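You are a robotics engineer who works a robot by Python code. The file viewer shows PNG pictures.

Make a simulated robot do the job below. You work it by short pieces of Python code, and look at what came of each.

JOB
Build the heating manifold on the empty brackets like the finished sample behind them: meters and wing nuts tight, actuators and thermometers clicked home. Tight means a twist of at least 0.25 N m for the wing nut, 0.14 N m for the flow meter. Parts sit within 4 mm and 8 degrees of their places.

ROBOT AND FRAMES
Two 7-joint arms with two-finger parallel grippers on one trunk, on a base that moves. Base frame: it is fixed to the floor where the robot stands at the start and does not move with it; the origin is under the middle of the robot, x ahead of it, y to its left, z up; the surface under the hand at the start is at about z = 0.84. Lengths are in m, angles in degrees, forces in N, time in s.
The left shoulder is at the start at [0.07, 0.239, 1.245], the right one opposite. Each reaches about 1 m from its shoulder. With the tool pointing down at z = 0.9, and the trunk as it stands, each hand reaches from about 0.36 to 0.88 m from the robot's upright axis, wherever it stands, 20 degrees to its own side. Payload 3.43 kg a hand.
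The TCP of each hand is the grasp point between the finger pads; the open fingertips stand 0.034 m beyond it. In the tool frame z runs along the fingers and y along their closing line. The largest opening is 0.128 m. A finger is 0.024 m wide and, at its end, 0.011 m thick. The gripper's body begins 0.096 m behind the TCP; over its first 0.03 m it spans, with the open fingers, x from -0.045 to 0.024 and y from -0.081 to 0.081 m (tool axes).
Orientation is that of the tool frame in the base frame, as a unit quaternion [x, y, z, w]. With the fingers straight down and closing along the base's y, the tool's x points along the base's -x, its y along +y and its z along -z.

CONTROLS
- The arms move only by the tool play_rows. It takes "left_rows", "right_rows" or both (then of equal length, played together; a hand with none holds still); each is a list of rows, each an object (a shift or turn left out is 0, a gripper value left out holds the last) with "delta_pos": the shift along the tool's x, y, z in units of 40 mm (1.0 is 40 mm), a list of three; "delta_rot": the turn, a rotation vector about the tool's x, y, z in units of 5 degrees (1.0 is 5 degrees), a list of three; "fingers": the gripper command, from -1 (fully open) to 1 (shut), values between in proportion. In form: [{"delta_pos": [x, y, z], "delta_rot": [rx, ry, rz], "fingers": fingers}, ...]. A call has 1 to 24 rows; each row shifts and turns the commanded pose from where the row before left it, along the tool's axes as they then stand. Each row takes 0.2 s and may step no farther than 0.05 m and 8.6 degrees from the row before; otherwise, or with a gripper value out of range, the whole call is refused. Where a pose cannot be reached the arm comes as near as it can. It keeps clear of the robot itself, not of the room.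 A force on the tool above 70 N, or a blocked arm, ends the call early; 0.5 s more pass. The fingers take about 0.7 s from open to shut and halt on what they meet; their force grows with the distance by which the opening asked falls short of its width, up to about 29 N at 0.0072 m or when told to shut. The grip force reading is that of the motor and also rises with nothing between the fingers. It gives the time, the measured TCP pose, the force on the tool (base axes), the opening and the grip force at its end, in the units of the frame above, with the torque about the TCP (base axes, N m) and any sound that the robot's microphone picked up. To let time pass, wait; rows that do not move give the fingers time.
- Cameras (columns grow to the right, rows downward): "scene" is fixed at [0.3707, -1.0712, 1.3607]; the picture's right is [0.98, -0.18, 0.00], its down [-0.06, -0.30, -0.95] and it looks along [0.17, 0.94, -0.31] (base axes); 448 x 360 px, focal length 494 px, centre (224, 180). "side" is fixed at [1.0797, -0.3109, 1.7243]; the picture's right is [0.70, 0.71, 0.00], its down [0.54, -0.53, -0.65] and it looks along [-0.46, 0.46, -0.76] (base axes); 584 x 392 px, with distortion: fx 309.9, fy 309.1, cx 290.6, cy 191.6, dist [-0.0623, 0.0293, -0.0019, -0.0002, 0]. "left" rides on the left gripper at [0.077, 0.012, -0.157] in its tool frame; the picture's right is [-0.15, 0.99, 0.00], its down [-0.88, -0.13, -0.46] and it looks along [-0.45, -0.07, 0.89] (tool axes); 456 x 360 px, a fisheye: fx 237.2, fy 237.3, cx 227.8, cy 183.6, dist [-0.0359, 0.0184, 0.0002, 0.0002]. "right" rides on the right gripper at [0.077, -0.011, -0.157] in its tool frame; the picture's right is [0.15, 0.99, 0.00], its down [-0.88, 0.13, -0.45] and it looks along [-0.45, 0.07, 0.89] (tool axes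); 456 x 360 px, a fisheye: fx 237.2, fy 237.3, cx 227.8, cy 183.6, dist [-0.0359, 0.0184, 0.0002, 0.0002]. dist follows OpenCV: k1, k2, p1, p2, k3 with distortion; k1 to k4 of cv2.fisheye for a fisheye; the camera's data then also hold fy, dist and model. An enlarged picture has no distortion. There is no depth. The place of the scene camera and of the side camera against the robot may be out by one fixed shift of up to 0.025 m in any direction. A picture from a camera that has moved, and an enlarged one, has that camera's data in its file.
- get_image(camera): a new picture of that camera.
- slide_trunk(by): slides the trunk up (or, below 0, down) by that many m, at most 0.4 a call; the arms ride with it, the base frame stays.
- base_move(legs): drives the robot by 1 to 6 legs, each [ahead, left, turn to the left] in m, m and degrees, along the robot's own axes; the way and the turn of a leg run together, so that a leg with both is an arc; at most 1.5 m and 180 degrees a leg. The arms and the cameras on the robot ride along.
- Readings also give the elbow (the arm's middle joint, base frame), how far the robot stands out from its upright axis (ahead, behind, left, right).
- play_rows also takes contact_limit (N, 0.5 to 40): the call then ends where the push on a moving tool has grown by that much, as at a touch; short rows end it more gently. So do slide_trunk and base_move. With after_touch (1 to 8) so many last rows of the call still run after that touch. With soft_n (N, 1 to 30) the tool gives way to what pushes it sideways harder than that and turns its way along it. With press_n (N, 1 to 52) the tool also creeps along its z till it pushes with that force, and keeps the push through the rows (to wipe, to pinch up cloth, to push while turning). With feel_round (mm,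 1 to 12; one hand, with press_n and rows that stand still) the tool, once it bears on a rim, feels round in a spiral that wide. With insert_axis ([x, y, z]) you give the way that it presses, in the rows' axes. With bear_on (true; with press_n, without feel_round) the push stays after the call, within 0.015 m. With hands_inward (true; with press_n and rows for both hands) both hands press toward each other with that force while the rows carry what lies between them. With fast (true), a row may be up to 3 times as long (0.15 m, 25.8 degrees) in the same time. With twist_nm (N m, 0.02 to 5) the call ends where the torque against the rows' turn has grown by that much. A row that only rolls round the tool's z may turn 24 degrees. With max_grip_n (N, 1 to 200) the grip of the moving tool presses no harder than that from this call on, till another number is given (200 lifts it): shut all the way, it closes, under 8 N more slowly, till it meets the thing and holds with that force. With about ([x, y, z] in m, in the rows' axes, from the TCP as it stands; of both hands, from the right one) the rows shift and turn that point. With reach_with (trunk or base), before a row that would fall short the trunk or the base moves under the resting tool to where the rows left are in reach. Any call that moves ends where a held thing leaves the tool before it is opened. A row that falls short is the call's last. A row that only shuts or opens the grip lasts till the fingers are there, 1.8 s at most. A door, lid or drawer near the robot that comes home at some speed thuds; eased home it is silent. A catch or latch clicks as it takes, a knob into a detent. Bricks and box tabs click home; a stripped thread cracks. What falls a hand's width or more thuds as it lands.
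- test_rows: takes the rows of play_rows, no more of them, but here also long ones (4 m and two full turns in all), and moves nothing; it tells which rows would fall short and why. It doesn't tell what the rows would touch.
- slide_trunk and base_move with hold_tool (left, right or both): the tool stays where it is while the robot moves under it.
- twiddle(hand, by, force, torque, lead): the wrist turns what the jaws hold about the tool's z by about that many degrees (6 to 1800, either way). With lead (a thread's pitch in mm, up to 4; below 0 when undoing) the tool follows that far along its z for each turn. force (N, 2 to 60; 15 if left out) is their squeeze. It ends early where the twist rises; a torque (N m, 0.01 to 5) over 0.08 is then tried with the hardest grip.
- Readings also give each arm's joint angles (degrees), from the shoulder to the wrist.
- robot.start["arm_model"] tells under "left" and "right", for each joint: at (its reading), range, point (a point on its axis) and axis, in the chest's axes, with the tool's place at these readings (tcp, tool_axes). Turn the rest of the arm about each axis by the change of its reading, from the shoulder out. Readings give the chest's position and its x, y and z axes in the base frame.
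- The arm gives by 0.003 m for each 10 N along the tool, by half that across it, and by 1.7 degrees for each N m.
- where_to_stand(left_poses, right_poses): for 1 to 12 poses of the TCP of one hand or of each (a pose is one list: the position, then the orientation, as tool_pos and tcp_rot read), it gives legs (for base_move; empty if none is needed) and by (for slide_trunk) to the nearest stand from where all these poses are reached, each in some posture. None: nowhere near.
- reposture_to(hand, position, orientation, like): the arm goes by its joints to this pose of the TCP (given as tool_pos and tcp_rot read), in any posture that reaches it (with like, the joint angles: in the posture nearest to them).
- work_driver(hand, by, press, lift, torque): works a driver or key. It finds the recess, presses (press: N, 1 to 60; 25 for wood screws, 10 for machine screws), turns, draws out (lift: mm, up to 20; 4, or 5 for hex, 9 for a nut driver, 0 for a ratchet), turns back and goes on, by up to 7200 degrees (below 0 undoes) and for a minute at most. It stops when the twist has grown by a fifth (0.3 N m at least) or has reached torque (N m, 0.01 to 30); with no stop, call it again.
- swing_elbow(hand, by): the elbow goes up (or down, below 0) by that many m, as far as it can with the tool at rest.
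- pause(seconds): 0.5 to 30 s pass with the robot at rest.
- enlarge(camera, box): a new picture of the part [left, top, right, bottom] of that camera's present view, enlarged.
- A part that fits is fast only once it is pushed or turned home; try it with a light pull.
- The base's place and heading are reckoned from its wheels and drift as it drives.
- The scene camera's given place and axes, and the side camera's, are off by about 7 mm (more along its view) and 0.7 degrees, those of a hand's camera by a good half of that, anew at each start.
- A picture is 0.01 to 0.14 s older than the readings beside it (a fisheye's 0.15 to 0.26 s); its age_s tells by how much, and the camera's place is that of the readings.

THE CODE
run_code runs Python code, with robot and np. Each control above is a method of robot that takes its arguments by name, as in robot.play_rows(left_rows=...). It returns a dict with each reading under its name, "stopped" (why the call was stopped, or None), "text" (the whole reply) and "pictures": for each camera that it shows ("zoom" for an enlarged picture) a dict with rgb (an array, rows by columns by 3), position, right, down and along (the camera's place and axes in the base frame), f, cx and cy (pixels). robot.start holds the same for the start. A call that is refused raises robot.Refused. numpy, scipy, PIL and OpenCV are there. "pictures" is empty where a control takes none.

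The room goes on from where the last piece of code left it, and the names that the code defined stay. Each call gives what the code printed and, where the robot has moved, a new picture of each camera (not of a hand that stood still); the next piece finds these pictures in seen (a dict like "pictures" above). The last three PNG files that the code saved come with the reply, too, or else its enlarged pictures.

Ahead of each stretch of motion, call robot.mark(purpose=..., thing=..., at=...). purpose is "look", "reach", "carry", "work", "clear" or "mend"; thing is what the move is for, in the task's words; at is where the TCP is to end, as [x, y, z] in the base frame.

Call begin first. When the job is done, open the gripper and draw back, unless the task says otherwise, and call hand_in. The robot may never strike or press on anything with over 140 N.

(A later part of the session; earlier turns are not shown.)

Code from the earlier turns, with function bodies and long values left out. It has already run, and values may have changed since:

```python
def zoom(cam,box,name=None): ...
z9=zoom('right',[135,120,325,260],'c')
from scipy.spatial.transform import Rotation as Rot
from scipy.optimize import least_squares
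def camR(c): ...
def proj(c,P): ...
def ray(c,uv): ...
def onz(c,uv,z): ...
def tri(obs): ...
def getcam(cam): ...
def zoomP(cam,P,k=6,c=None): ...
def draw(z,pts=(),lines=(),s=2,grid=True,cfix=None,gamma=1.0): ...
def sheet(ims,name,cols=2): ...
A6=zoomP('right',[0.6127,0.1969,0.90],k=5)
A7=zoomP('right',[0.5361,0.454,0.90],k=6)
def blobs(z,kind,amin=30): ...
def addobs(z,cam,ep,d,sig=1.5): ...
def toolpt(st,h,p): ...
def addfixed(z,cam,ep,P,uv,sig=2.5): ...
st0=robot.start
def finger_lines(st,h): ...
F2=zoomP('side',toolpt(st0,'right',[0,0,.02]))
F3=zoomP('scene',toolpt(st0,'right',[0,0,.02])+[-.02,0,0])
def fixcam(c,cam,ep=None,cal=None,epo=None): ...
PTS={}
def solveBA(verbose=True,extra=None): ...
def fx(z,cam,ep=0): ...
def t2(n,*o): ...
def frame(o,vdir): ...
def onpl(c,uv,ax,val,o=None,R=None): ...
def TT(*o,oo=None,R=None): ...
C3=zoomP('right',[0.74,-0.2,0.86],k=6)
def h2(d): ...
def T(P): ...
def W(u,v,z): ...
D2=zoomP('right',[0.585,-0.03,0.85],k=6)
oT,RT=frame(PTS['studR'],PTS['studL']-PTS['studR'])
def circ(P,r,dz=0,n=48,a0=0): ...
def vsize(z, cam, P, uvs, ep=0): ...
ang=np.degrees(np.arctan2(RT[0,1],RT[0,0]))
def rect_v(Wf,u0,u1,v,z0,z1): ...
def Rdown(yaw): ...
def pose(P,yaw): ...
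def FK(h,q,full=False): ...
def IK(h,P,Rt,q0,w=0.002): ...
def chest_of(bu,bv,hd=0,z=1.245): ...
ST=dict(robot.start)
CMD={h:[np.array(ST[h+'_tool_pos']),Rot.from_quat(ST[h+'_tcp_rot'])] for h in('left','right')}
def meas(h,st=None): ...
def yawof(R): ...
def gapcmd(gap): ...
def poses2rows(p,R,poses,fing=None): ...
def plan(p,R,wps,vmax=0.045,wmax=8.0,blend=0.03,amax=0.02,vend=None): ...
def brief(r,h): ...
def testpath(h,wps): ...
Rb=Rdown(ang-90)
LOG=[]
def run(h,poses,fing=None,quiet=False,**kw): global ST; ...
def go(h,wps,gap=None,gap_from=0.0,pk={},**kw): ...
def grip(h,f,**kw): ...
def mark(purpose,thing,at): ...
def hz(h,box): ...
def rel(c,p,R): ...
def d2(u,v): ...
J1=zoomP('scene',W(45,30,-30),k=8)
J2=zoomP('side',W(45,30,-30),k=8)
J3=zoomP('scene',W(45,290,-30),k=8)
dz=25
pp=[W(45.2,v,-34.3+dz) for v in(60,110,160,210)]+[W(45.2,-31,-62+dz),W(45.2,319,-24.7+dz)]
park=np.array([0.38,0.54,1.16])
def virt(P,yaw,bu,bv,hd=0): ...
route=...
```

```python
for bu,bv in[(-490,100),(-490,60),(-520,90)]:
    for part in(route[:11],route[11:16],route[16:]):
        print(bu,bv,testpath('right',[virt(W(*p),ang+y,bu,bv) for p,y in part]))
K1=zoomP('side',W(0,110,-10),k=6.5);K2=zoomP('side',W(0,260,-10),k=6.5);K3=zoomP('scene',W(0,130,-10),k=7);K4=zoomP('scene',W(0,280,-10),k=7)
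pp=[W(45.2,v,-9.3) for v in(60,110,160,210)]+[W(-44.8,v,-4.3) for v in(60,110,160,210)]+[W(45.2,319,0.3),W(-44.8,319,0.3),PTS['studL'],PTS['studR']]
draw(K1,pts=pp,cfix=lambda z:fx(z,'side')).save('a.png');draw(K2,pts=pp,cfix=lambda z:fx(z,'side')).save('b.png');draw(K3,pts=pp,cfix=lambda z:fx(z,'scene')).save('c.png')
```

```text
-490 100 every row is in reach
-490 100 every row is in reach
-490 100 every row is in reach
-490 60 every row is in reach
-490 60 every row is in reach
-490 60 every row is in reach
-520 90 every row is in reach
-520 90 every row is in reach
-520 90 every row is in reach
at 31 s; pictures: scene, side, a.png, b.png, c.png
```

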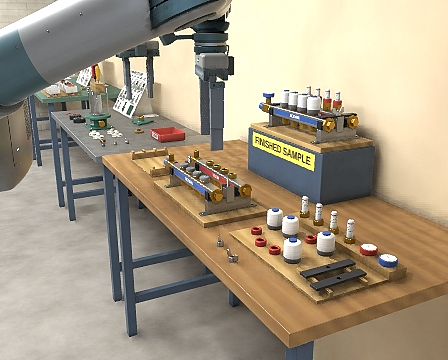

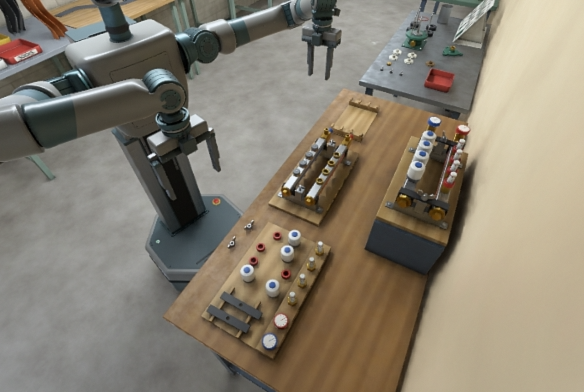

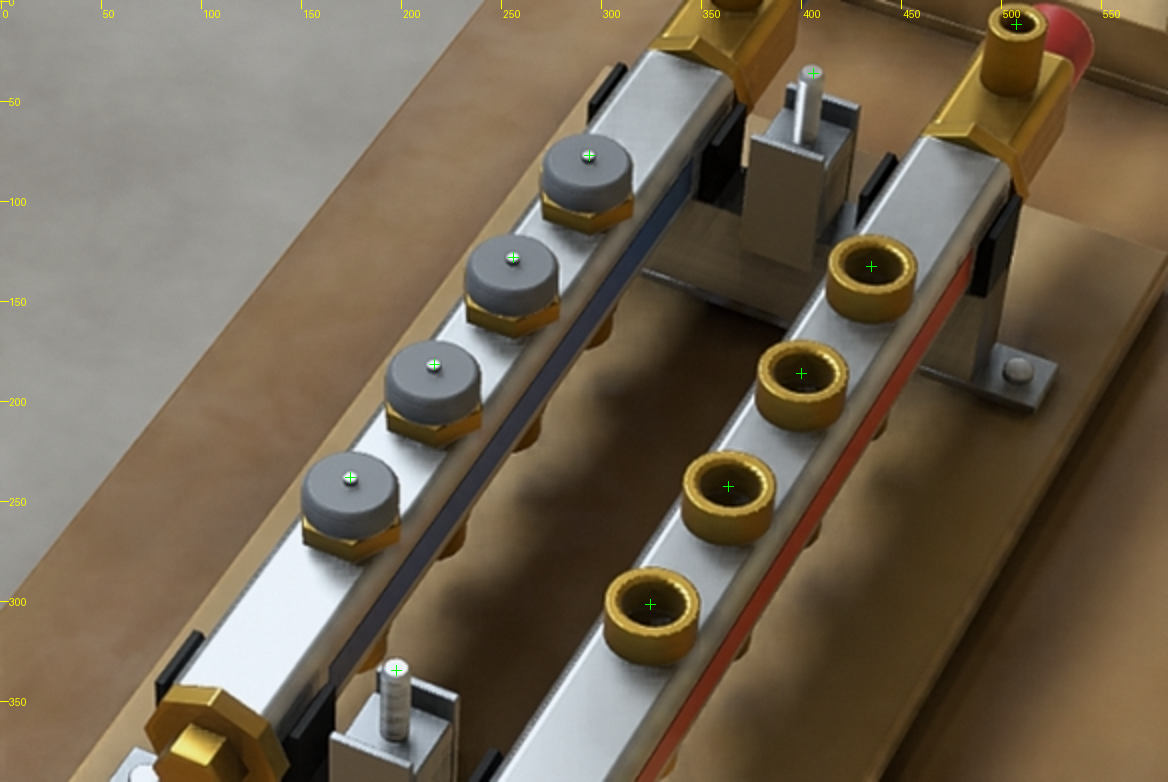

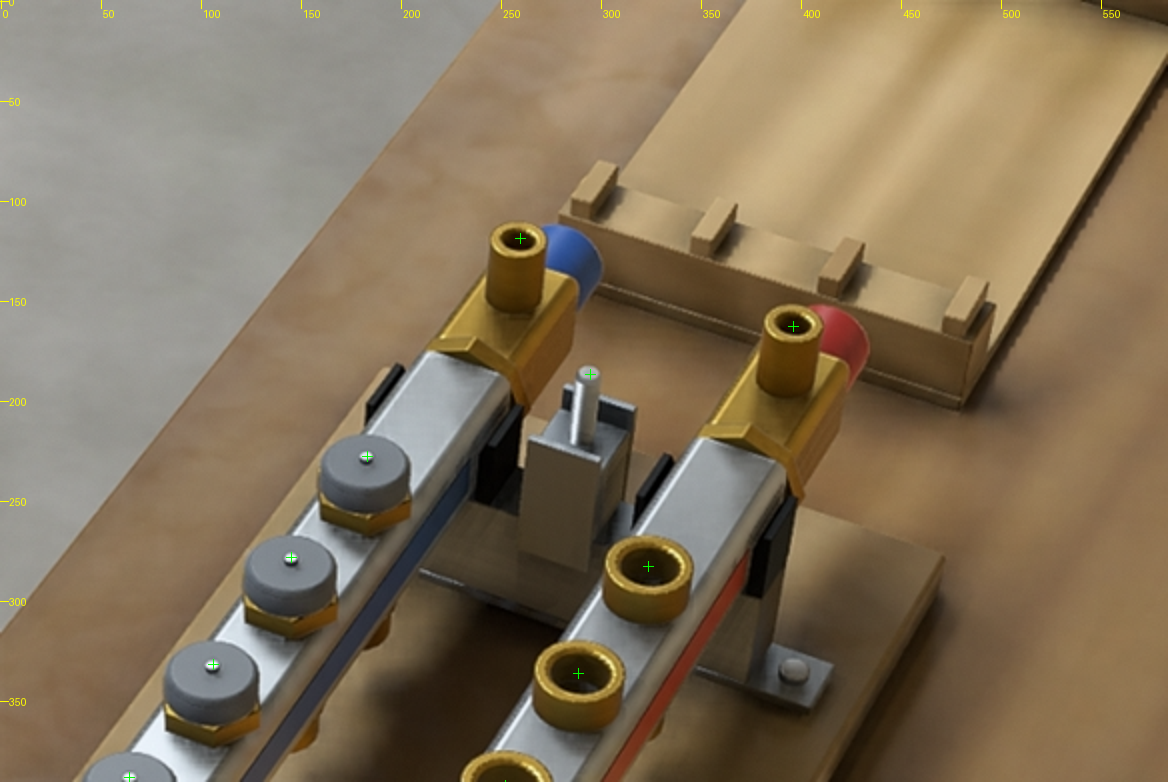

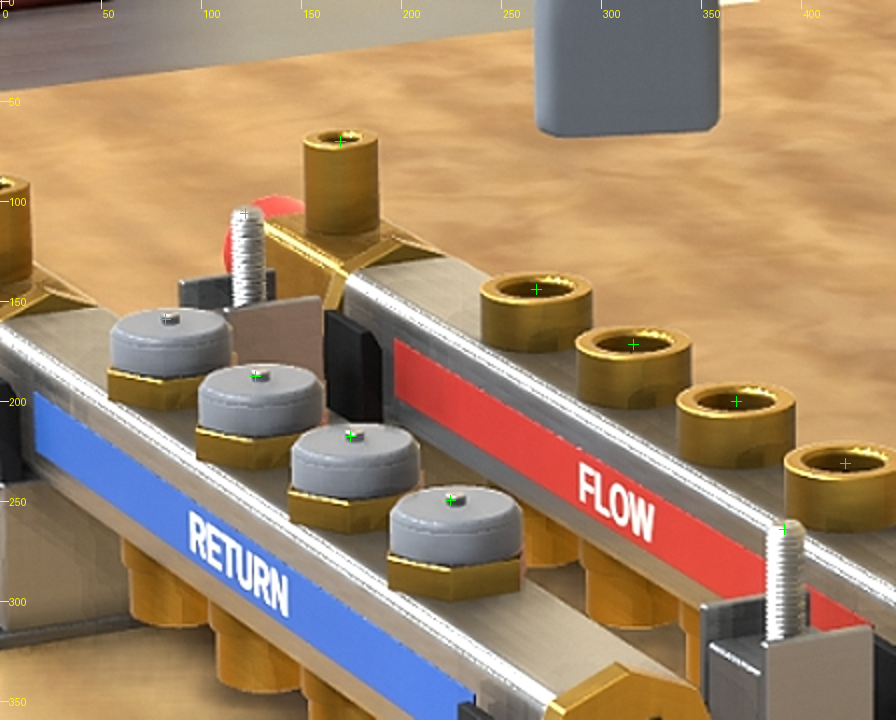

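```python
b0=np.array(ST['robot x, y, heading']); tgt=W(-500,90,0)[:2]; th=np.radians(ang-b0[2])
d=Rot.from_euler('z',-b0[2],degrees=True).apply([*(tgt-b0[:2]),0])[:2]
V=np.array([[np.sin(th)/th,-(1-np.cos(th))/th],[(1-np.cos(th))/th,np.sin(th)/th]]); leg=np.linalg.solve(V,d)
print(tgt,leg,ST['left_elbow'],ST['stands out'])
mark('reach','clamp',W(17,-3,215))
r=robot.base_move(legs=[[float(leg[0]),float(leg[1]),float(np.degrees(th))]]); ST=r; LOG.append(r)
print(r['text'])
for h in('left','right'): CMD[h]=list(meas(h)); brief(r,h)
```

```text
[0.0995 0.1525] [0.1255 0.1376] [0.102, 0.668, 1.2514] [0.559, 0.299, 0.742, 0.491]
clock: 33.0
left_tool_pos: [0.3131, 0.7756, 1.1615]
left_tcp_rot: [0.474, 0.88, 0.0, 0.0]
left_ft_force: [-0.3, -0.1, 0.0]
left_ft_torque: [0.05, 0.02, 0.0]
left_finger_gap: 0.0579
left_gripper_force: 0.1
left_joint angles: [9.4, 88.4, 18.2, 118.9, 102.6, -114.7, -41.7]
left_elbow: [0.0115, 0.821, 1.2561]
right_tool_pos: [0.6222, 0.2071, 1.1631]
right_tcp_rot: [-0.145, 0.989, 0.0, -0.001]
right_ft_force: [0.6, -0.5, -0.4]
right_ft_torque: [-0.01, 0.04, -0.01]
right_finger_gap: 0.128
right_gripper_force: 0.1
right_joint angles: [115.3, 29.7, -98.1, 112.3, -68.1, 86.3, -99.7]
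right_elbow: [0.6268, -0.1303, 1.4075]
trunk travel left (down, up): [-0.729, 0.211]
robot x, y, heading: [0.1023, 0.1499, 16.7]
stands out: [0.558, 0.299, 0.741, 0.492]
chest position: [0.1056, 0.1537, 1.2499]
chest axes: [[0.9583, 0.2857, -0.0027], [-0.2857, 0.9583, -0.0008], [0.0023, 0.0016, 1.0]]
t=33.0 left T=[-116.9  625.9  212.1] yaw=-73.3 tilt=[0. 0.] F=[-0.3, -0.1, 0.0] M=[0.05, 0.02, 0.0] gap=57.9 grip=0.1 q=[9.4, 88.4, 18.2, 118.9, 102.6, -114.7, -41.7]
t=33.0 right T=[ 16.5  -7.3 213.7] yaw=0.0 tilt=[-0.11 -0.02] F=[0.6, -0.5, -0.4] M=[-0.01, 0.04, -0.01] gap=128.0 grip=0.1 q=[115.3, 29.7, -98.1, 112.3, -68.1, 86.3, -99.7]
at 33 s; pictures: scene, right, left, side
```

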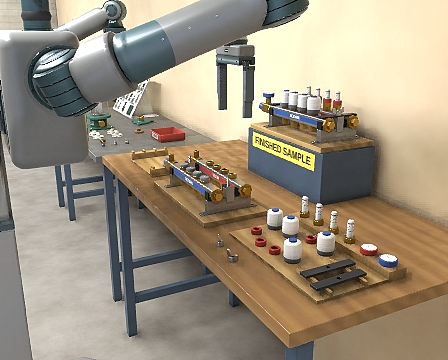

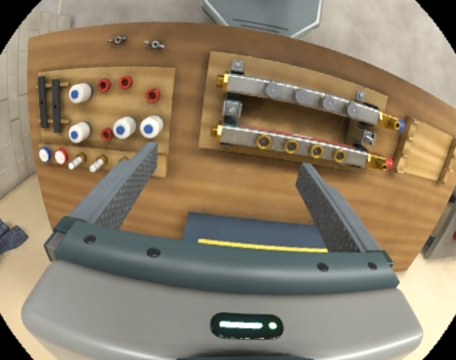

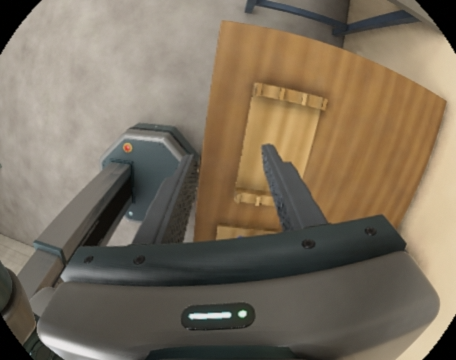

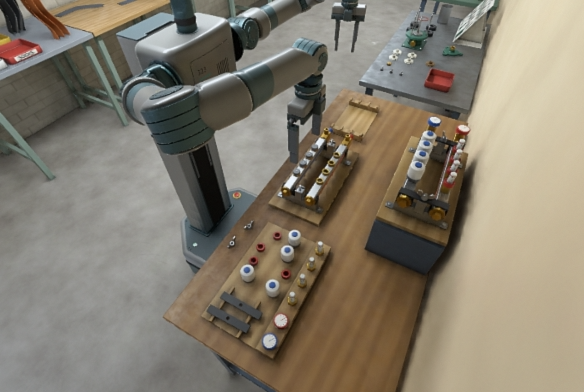

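```python
for i,v in enumerate((60,110,160,210)):
    PTS['F%d'%(i+1)]=W(45.3,v,-9.0); PTS['V%d'%(i+1)]=W(-44.4,v-0.2,-4.2)
PTS['FP']=W(45.3,318.7,0.6); PTS['RP']=W(-44.6,318.8,0.6)
allp=[PTS[n] for n in PTS if n[0] in 'FVRsnrmatc' and n not in('rp',)]
L1=hz('right',[205,50,335,180]); L2=hz('right',[65,30,185,150]); L3=zoomP('scene',toolpt(ST,'right',[0,0,0.02]),k=7)
draw(L1,pts=allp,cfix=lambda z:fx(z,'right')).save('a.png');draw(L2,pts=allp,cfix=lambda z:fx(z,'right')).save('b.png');draw(L3,lines=finger_lines(ST,'right'),cfix=lambda z:fx(z,'scene')).save('c.png')
t,Q=rel(L1,*meas('right')); print(t*1000,Q.as_matrix().T.round(4).tolist())
```

```text
[  78.3984  -10.0643 -156.448 ] [[0.1445, 0.9895, 0.0011], [-0.8799, 0.129, -0.4573], [-0.4527, 0.0651, 0.8893]]
at 33 s; pictures: a.png, b.png, c.png
```

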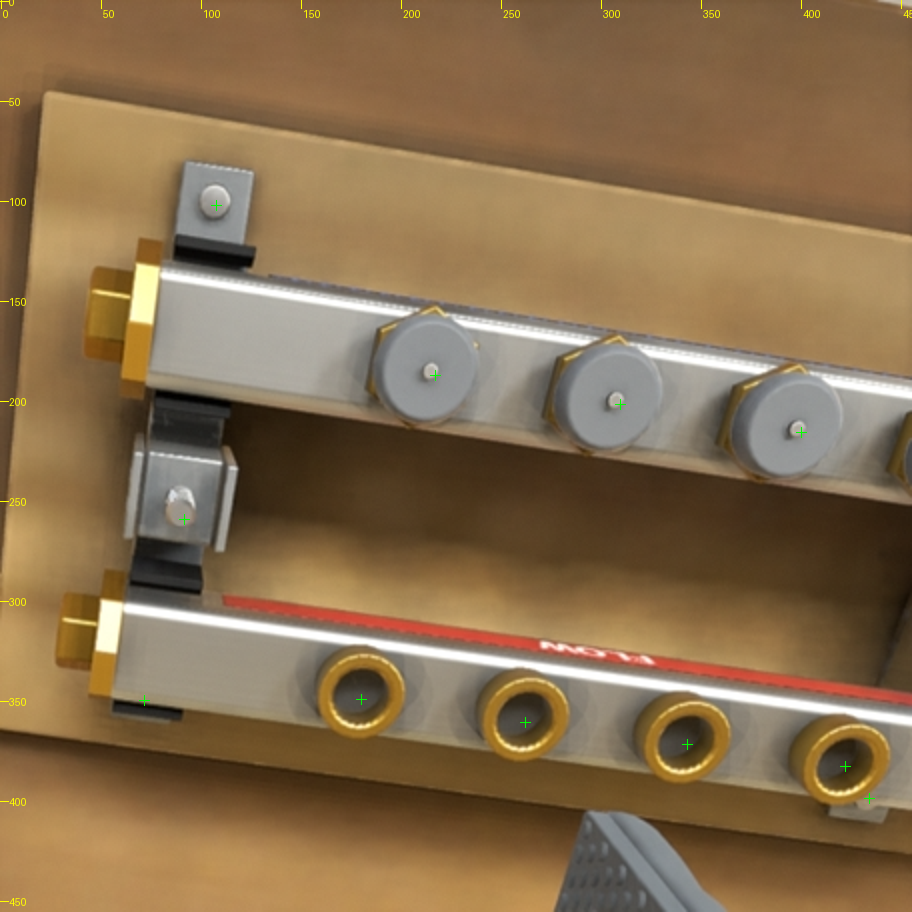

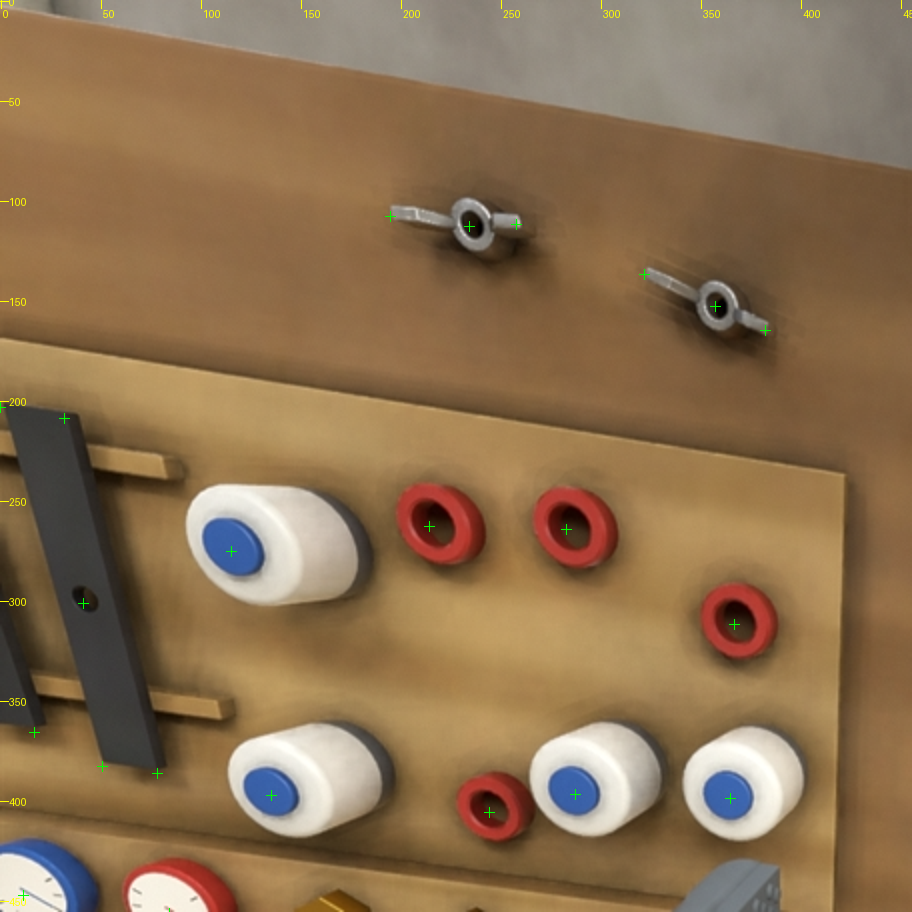

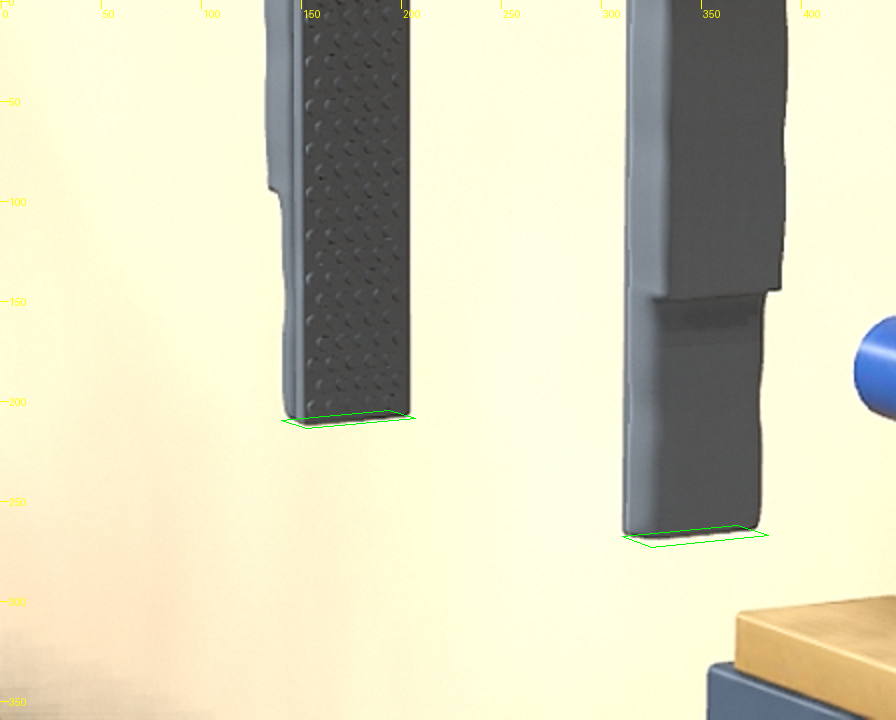

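```python
def Ry(y): return Rdown(ang+y)
mark('reach','clamp',W(27.1,-411.5,-56.5))
r=go('right',[(W(27.1,-411.5,40),Ry(0)),(W(27.1,-411.5,-56.5),Ry(0),0.025)],gap=0.035,pk=dict(blend=0.05,amax=0.015))
def fl(h,P=None,R=None,gap=None):
    P=CMD[h][0] if P is None else P; R=CMD[h][1] if R is None else R; gp=(ST[h+'_finger_gap'] if gap is None else gap)/2
    return [[P+R.apply(p) for p in [(.012,s*gp,.034),(-.012,s*gp,.034),(-.012,s*(gp+.011),.034),(.012,s*(gp+.011),.034),(.012,s*gp,.034)]] for s in(-1,1)]
def look3(P,pts=(),lines=(),k=8,hbox=(170,95,290,215),h='right',gamma=.8,hl=True):
    global Z1,Z2,Z3
    Z1=zoomP('scene',P,k=k); Z2=zoomP('side',P,k=k); Z3=hz(h,list(hbox))
    draw(Z1,pts,lines,cfix=lambda z:fx(z,'scene'),gamma=gamma).save('a.png');draw(Z2,pts,lines,cfix=lambda z:fx(z,'side'),gamma=gamma).save('b.png');draw(Z3,pts if hl else (),lines if hl else (),cfix=lambda z:fx(z,h),gamma=gamma).save('c.png')
look3(W(27,-411,-80),pts=[PTS['c1']],lines=fl('right'))
```

```text
t=37.6 right T=[  25.5 -412.3  -54. ] yaw=-0.1 tilt=[ 0.36 -0.06] F=[-0.2, -0.6, 0.1] M=[0.03, 0.02, 0.0] gap=34.6 grip=0.0 q=[93.4, 71.7, -113.2, 102.8, -93.7, 70.2, -148.5]
    ["right joints allow a turn about the tool's z of: [320.0, -20.0]"]
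    err vs cmd [-1.6 -0.8  2.5] [-0.06 -0.36 -0.09] rows 17
at 38 s; pictures: scene, right, side, a.png, b.png, c.png
```

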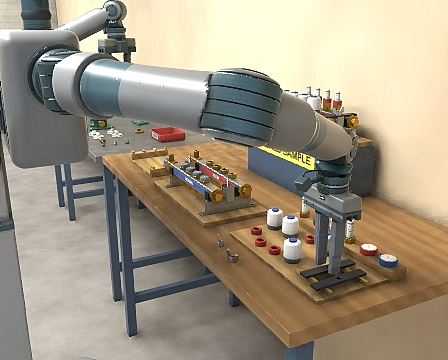

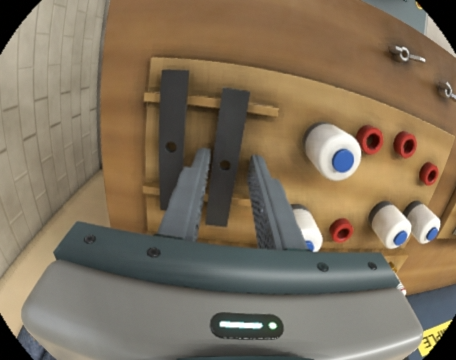

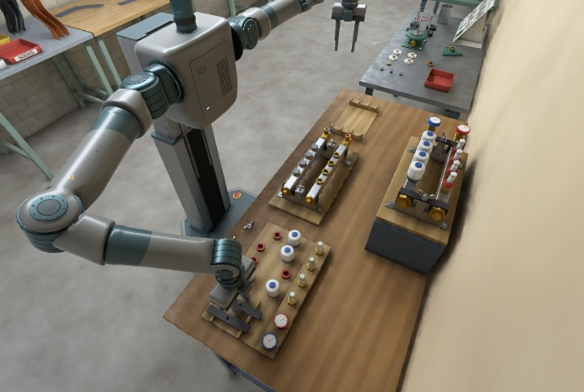

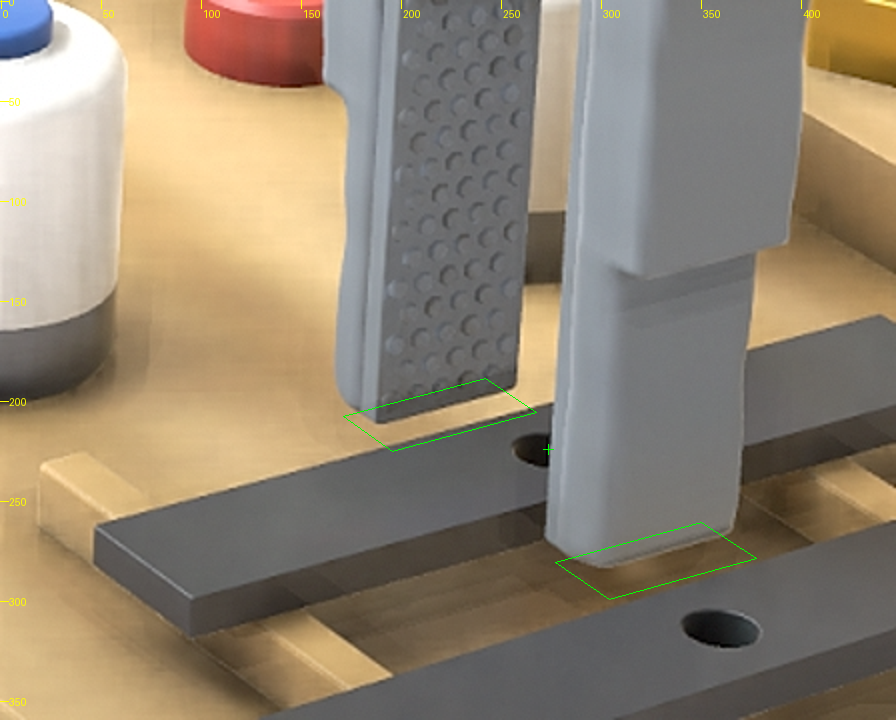

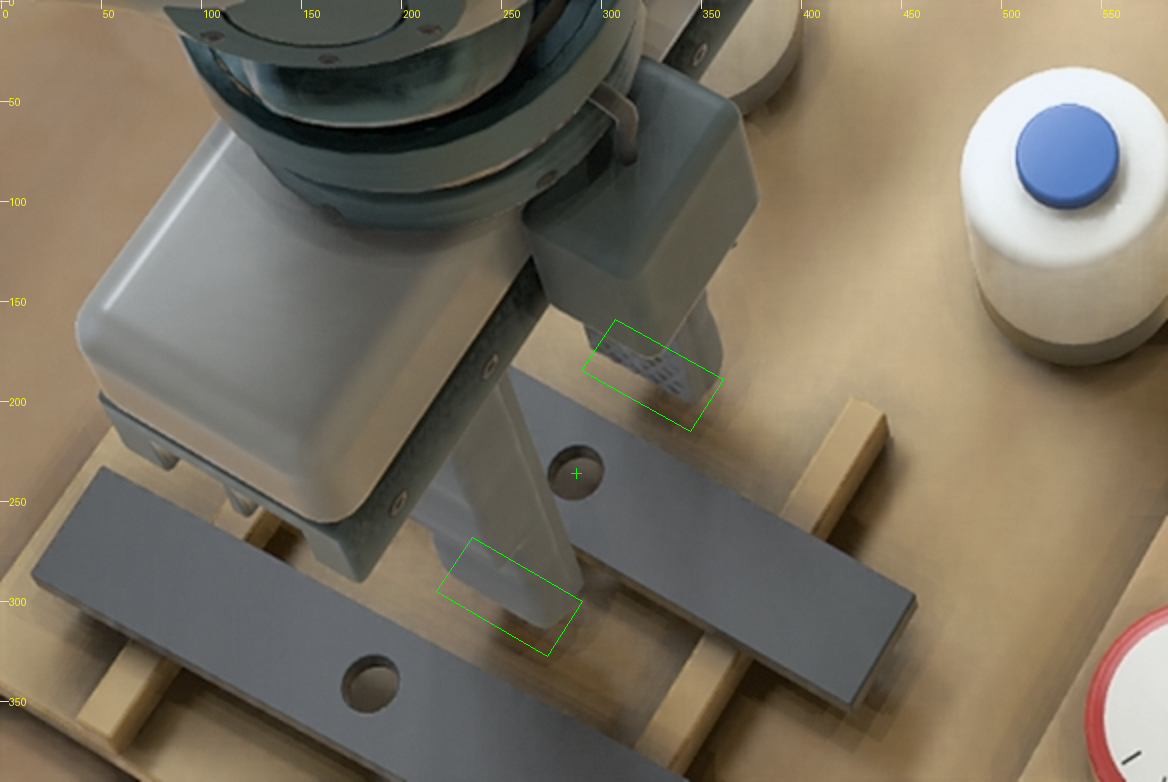

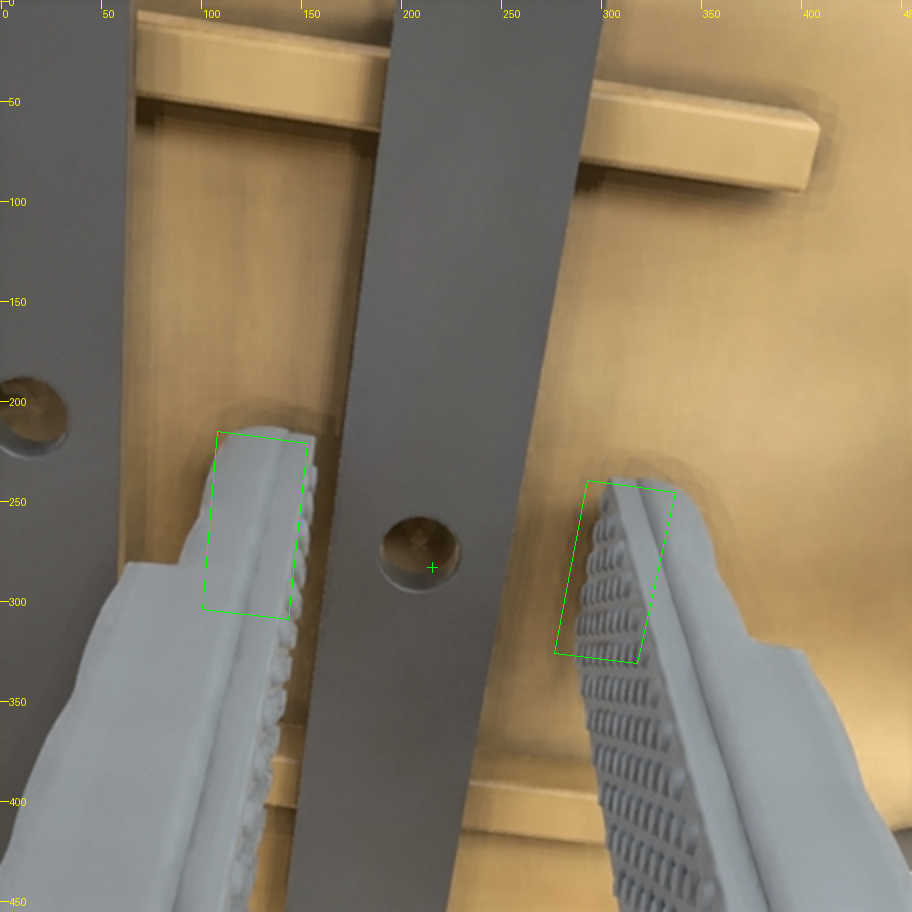

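```python
HE=[np.array([.0773,-.0112,-.1565]),Rot.from_matrix(np.array([[0.145,0.9894,0.001],[-0.8805,0.1295,-0.456],[-0.4513,0.0651,0.890]]).T)]
HE0=list(HE); FG=np.array([0.0118,0.0,0.034])
def hcam(z,P,R,he=None):
    he=he or HE; o={k:v for k,v in z.items()}; o['position']=P+R.apply(he[0]); M=(R*he[1]).as_matrix().T; o['right'],o['down'],o['along']=M; return o
SHOTS=[]
def shot(st,hand=(),fixed=(),w=1.0):
    # hand: (zoom,{name or ('f',sx,sy): uv}); fixed: (zoom,cam,{('f',sx,sy) or ('t',x,y,z): uv})
    p,R=meas('right',st); s=dict(p=p,R=R,gap=st['right_finger_gap'],hand=[({k:v for k,v in z.items() if k!='rgb'},d) for z,d in hand],fixed=[(fx({k:v for k,v in z.items() if k!='rgb'},c),d) for z,c,d in fixed],x=np.zeros(6),w=w); return s
def tp(key,s,fg):
    return np.array([key[1]*fg[0],key[2]*(s['gap']/2+fg[1]),fg[2]]) if key[0]=='f' else np.array(key[1:])/1000
def shotres(s,x,he,fg):
    P=s['p']+x[:3]; R=Rot.from_rotvec(x[3:])*s['R']; r=[x[:3]/(0.002*s['w']),x[3:]/np.radians(0.2)]
    for z,d in s['hand']:
        c=hcam(z,P,R,he); X=[PTS[k] if isinstance(k,str) else P+R.apply(tp(k,s,fg)) for k in d]
        dist=np.linalg.norm(np.array(X)-c['position'],axis=1)[:,None]
        r.append(((np.atleast_2d(proj(c,X))-np.array(list(d.values())))/np.hypot(0.8,0.0004*z['f']/dist)).ravel())
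    for c,d in s['fixed']:
        X=[P+R.apply(tp(k,s,fg)) for k in d]; r.append(((np.atleast_2d(proj(c,X))-np.array(list(d.values())))/1.3).ravel())
    return np.concatenate(r)
def shotpose(s): return s['p']+s['x'][:3],Rot.from_rotvec(s['x'][3:])*s['R']
def solveHE():
    global FG
    def un(x): return [HE0[0]+x[:3],HE0[1]*Rot.from_rotvec(x[3:6])],np.array([0.0118+x[6],x[7],0.034])
    def res(x):
        he,fg=un(x); return np.concatenate([x[:3]/0.003,x[3:6]/0.007,x[6:8]/0.001]+[shotres(s,x[8+6*i:14+6*i],he,fg) for i,s in enumerate(SHOTS)])
    sol=least_squares(res,np.zeros(8+6*len(SHOTS)),x_scale=0.001,loss='soft_l1',f_scale=2)
    he,FG=un(sol.x); HE[:]=he
    for i,s in enumerate(SHOTS): s['x']=sol.x[8+6*i:14+6*i]; print(i,'reading error',(RT@s['x'][:3]*1000).round(1),np.degrees(RT@s['x'][3:]).round(2),'max res',np.abs(shotres(s,s['x'],he,FG)).max().round(1))
    print('HE',HE[0]*1000,np.degrees(sol.x[3:6]).round(2),'finger',FG*1000,'rms',np.sqrt(np.mean(sol.fun**2)).round(2))
def solveshot(s):
    sol=least_squares(lambda x:shotres(s,x,HE,FG),np.zeros(6),x_scale=0.001,loss='soft_l1',f_scale=2); s['x']=sol.x
    P,R=shotpose(s); print('true TCP',T(P).round(1),'yaw',round((yawof(R)-ang+180)%360-180,2),'tilt(u,v)',np.degrees(RT@R.apply([0,0,1]))[:2].round(2),'true-cmd',(RT@(P-CMD['right'][0])*1000).round(1),'true-read',(RT@sol.x[:3]*1000).round(1),'max res',np.abs(sol.fun).max().round(1)); return P,R
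stD=LOG[-2]
SHOTS.append(shot(st0,hand=[(A6,dict(studR=(269,257),sRf=(201,67))),(A7,dict(studL=(353,247),sLf=(262,108),sLb=(193,288))),(z9,{'a3':(186.2,248.1),'a1':(370.2,280.7),'a2':(310,293.6),'a4':(197.1,321.2),('f',1,-1):(64,122),('f',1,1):(393,166),('f',-1,1):(373,215)}),(C3,h2(dict(c1=(598,496),c2=(366,483)))),(D2,h2(dict(n2=(258,341),n1=(739,334),r2=(477,803),r3=(210,869))))],
  fixed=[(F2,'side',{('f',1,1):(393,156),('f',-1,1):(424,183),('f',-1,-1):(175,339)}),(F3,'scene',{('f',1,1):(255,204)})]))
SHOTS.append(shot(stD,hand=[(L1,h2(dict(sRf=(215,202),studR=(179,513),V1=(431,371),V2=(616,400),V3=(797,429),F1=(361,696),F2=(525,719),F3=(685,741),F4=(843,764)))),(L2,h2(dict(n2=(471,224),n1=(717,305),a3=(231,547),a4=(270,792),a2=(573,790),a1=(728,795),c1=(85,599))))],
  fixed=[(L3,'scene',h2({('f',1,1):(304,424),('f',-1,1):(410,415)}))]))
SHOTS.append(shot(ST,hand=[(Z3,h2({'c1':(419,554),'c2':(27,417),('f',1,-1):(315,437),('f',1,1):(608,480)}))],fixed=[(Z1,'scene',h2({('f',1,1):(378,422),('f',-1,1):(517,387),('f',1,-1):(546,540)})),(Z2,'side',h2({('f',-1,1):(691,405),('f',1,1):(589,350),('f',-1,-1):(584,587)}))]))
solveHE(); P,R=solveshot(SHOTS[-1])
```

```text
0 reading error [-0.3  0.  -0.8] [ 0.09 -0.05 -0.02] max res 4.1
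1 reading error [1.4 3.8 0.4] [-0.03  0.06  0.03] max res 2.0
2 reading error [ 1.   3.7 -0. ] [0.07 0.01 0.05] max res 1.9
HE [  78.4781  -12.3588 -157.9823] [ 0.05 -0.03  0.23] finger [11.5605  0.6802 34.    ] rms 0.68
true TCP [  26.4 -408.6  -54. ] yaw -0.04 tilt(u,v) [ 0.32 -0.1 ] true-cmd [-0.7  2.9  2.5] true-read [ 1.   3.7 -0. ] max res 1.9
at 38 s; pictures: none, as the robot has not moved
```

```python
DR=RT.T@np.array([1.2,3.7,0])/1000
def meas(h,st=None):
    st=st or ST; return np.array(st[h+'_tool_pos'])+(DR if st['clock']>32 else 0),Rot.from_quat(st[h+'_tcp_rot'])
def run(h,poses,fing=None,quiet=False,**kw):
    global ST
    p,R=CMD[h]; rows=poses2rows(p,R,poses,fing)
    assert len(rows)<=24,len(rows)
    r=robot.play_rows(**{h+'_rows':rows},**kw); ST=r; LOG.append(r)
    CMD[h]=[np.array(poses[-1][0]),poses[-1][1]]
    if r['stopped'] or kw.get('press_n'):
        pm,Rm=meas(h); CMD[h][0][2]=pm[2]      # stops happen on upright moves or rolls only
        if kw.get('twist_nm'): CMD[h][1]=Rdown(yawof(Rm))
        if kw.get('feel_round'): CMD[h][0]=pm
    if not quiet:
        brief(r,h); pm,Rm=meas(h)
        print('    err vs cmd',(RT@(pm-CMD[h][0])*1000).round(1),np.degrees((Rm*CMD[h][1].inv()).as_rotvec()).round(2),'rows',len(rows))
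    return r
CMD['right']=[P,Ry(0)]
r=go('right',[(W(27.1,-411.5,-56.2),Ry(0))],quiet=True)
r=grip('right',1.0)
look3(W(27,-411,-80),pts=[PTS['c1']],lines=fl('right'),hl=False)
```

```text
t=39.0 right T=[  27.1 -411.5  -58.6] yaw=-0.1 tilt=[ 0.24 -0.08] F=[-0.1, -1.1, 0.8] M=[-0.05, -0.03, -0.02] gap=21.2 grip=29.0 q=[93.1, 71.7, -113.2, 102.2, -93.7, 69.9, -149.0]
    ["right joints allow a turn about the tool's z of: [320.0, -20.0]"]
    err vs cmd [ 0.  -0.  -2.4] [-0.08 -0.24 -0.09] rows 1
at 39 s; pictures: scene, right, side, a.png, b.png, c.png
```

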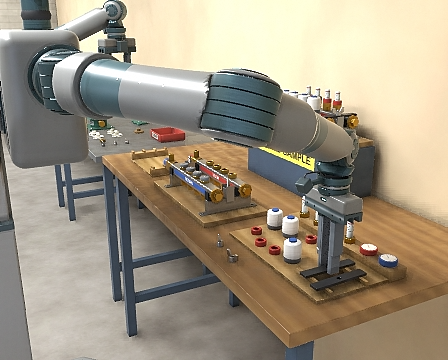

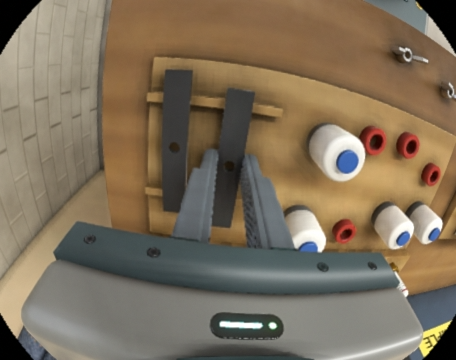

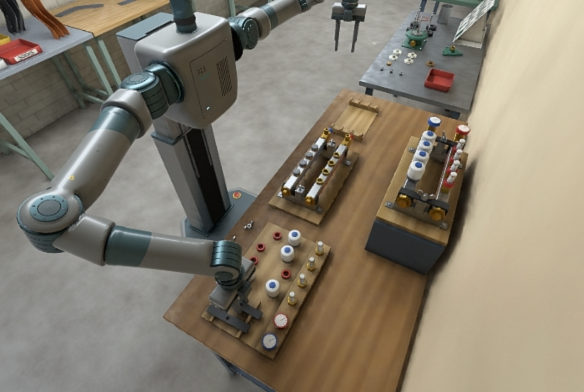

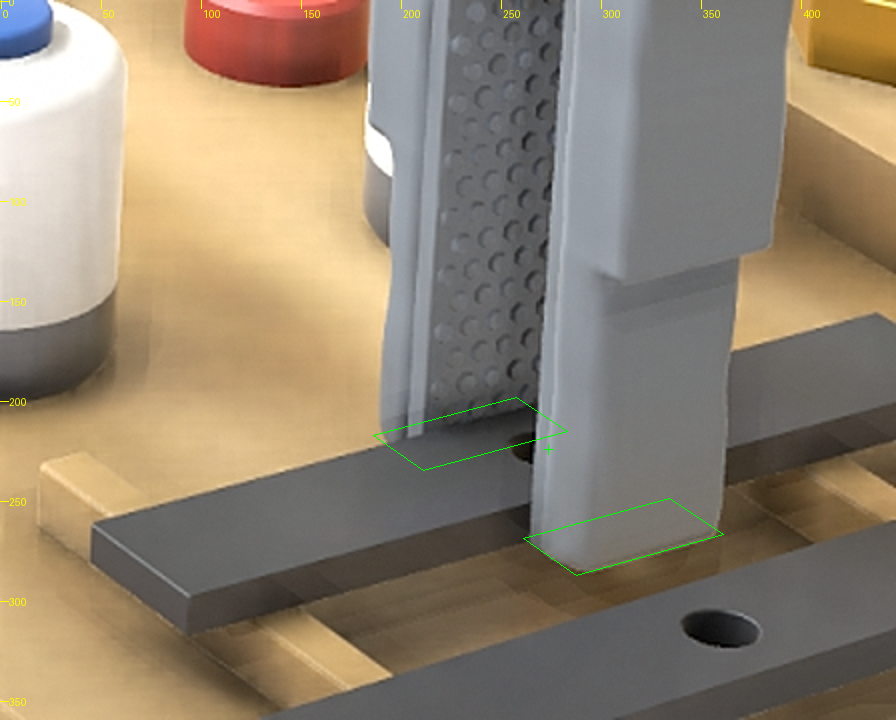

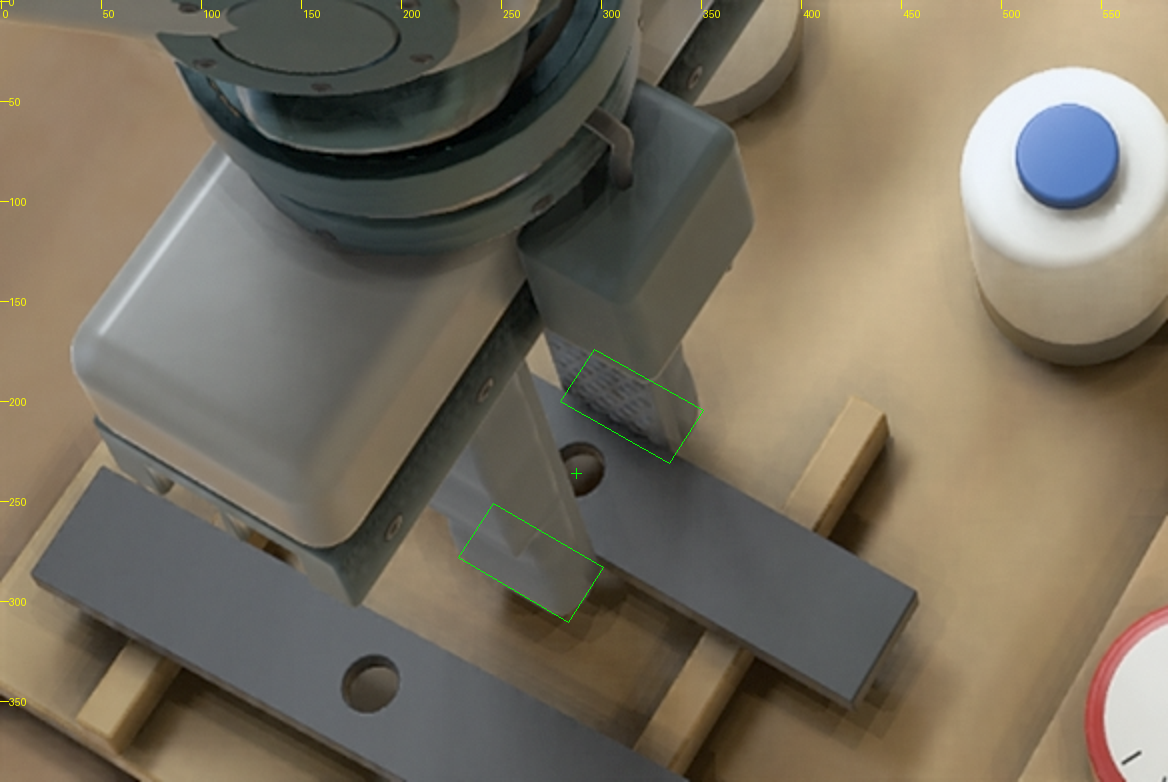

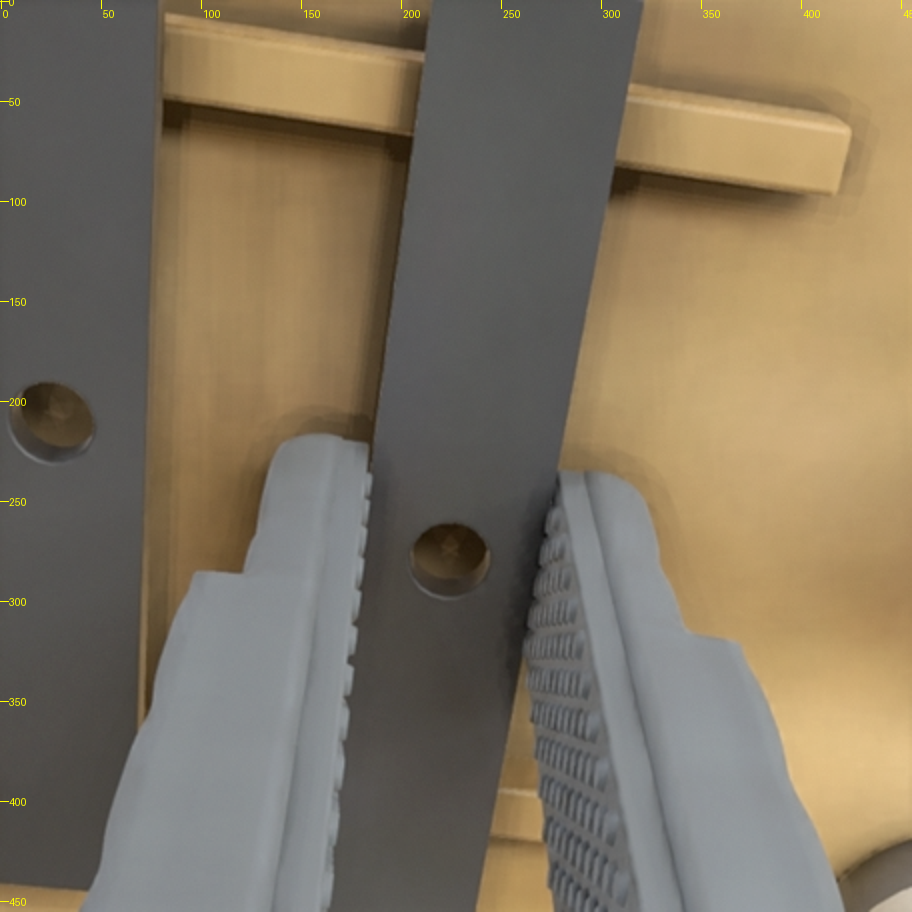

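```python
mark('carry','clamp',W(0,270.3,15))
r=go('right',[(W(27.1,-411.5,65),Ry(0),0.035),(W(0,270.3,65),Ry(0)),(W(0,270.3,40),Ry(0),0.02)],pk=dict(blend=0.05,amax=0.018))
look3(W(0,270,5),pts=[PTS['studL']],lines=fl('right'),hl=False,hbox=(150,70,310,230))
```

```text
t=44.7 right T=[  0.5 270.   38.1] yaw=-0.1 tilt=[ 0.24 -0.08] F=[0.1, -0.2, -0.7] M=[0.01, -0.01, 0.05] gap=21.2 grip=28.6 q=[96.3, -6.7, -101.0, 89.6, -83.7, 78.4, -84.8]
    ["right joints allow a turn about the tool's z of: [270.0, -80.0]"]
    err vs cmd [ 0.5 -0.3 -1.9] [-0.08 -0.24 -0.09] rows 22
at 45 s; pictures: scene, right, side, a.png, b.png, c.png
```

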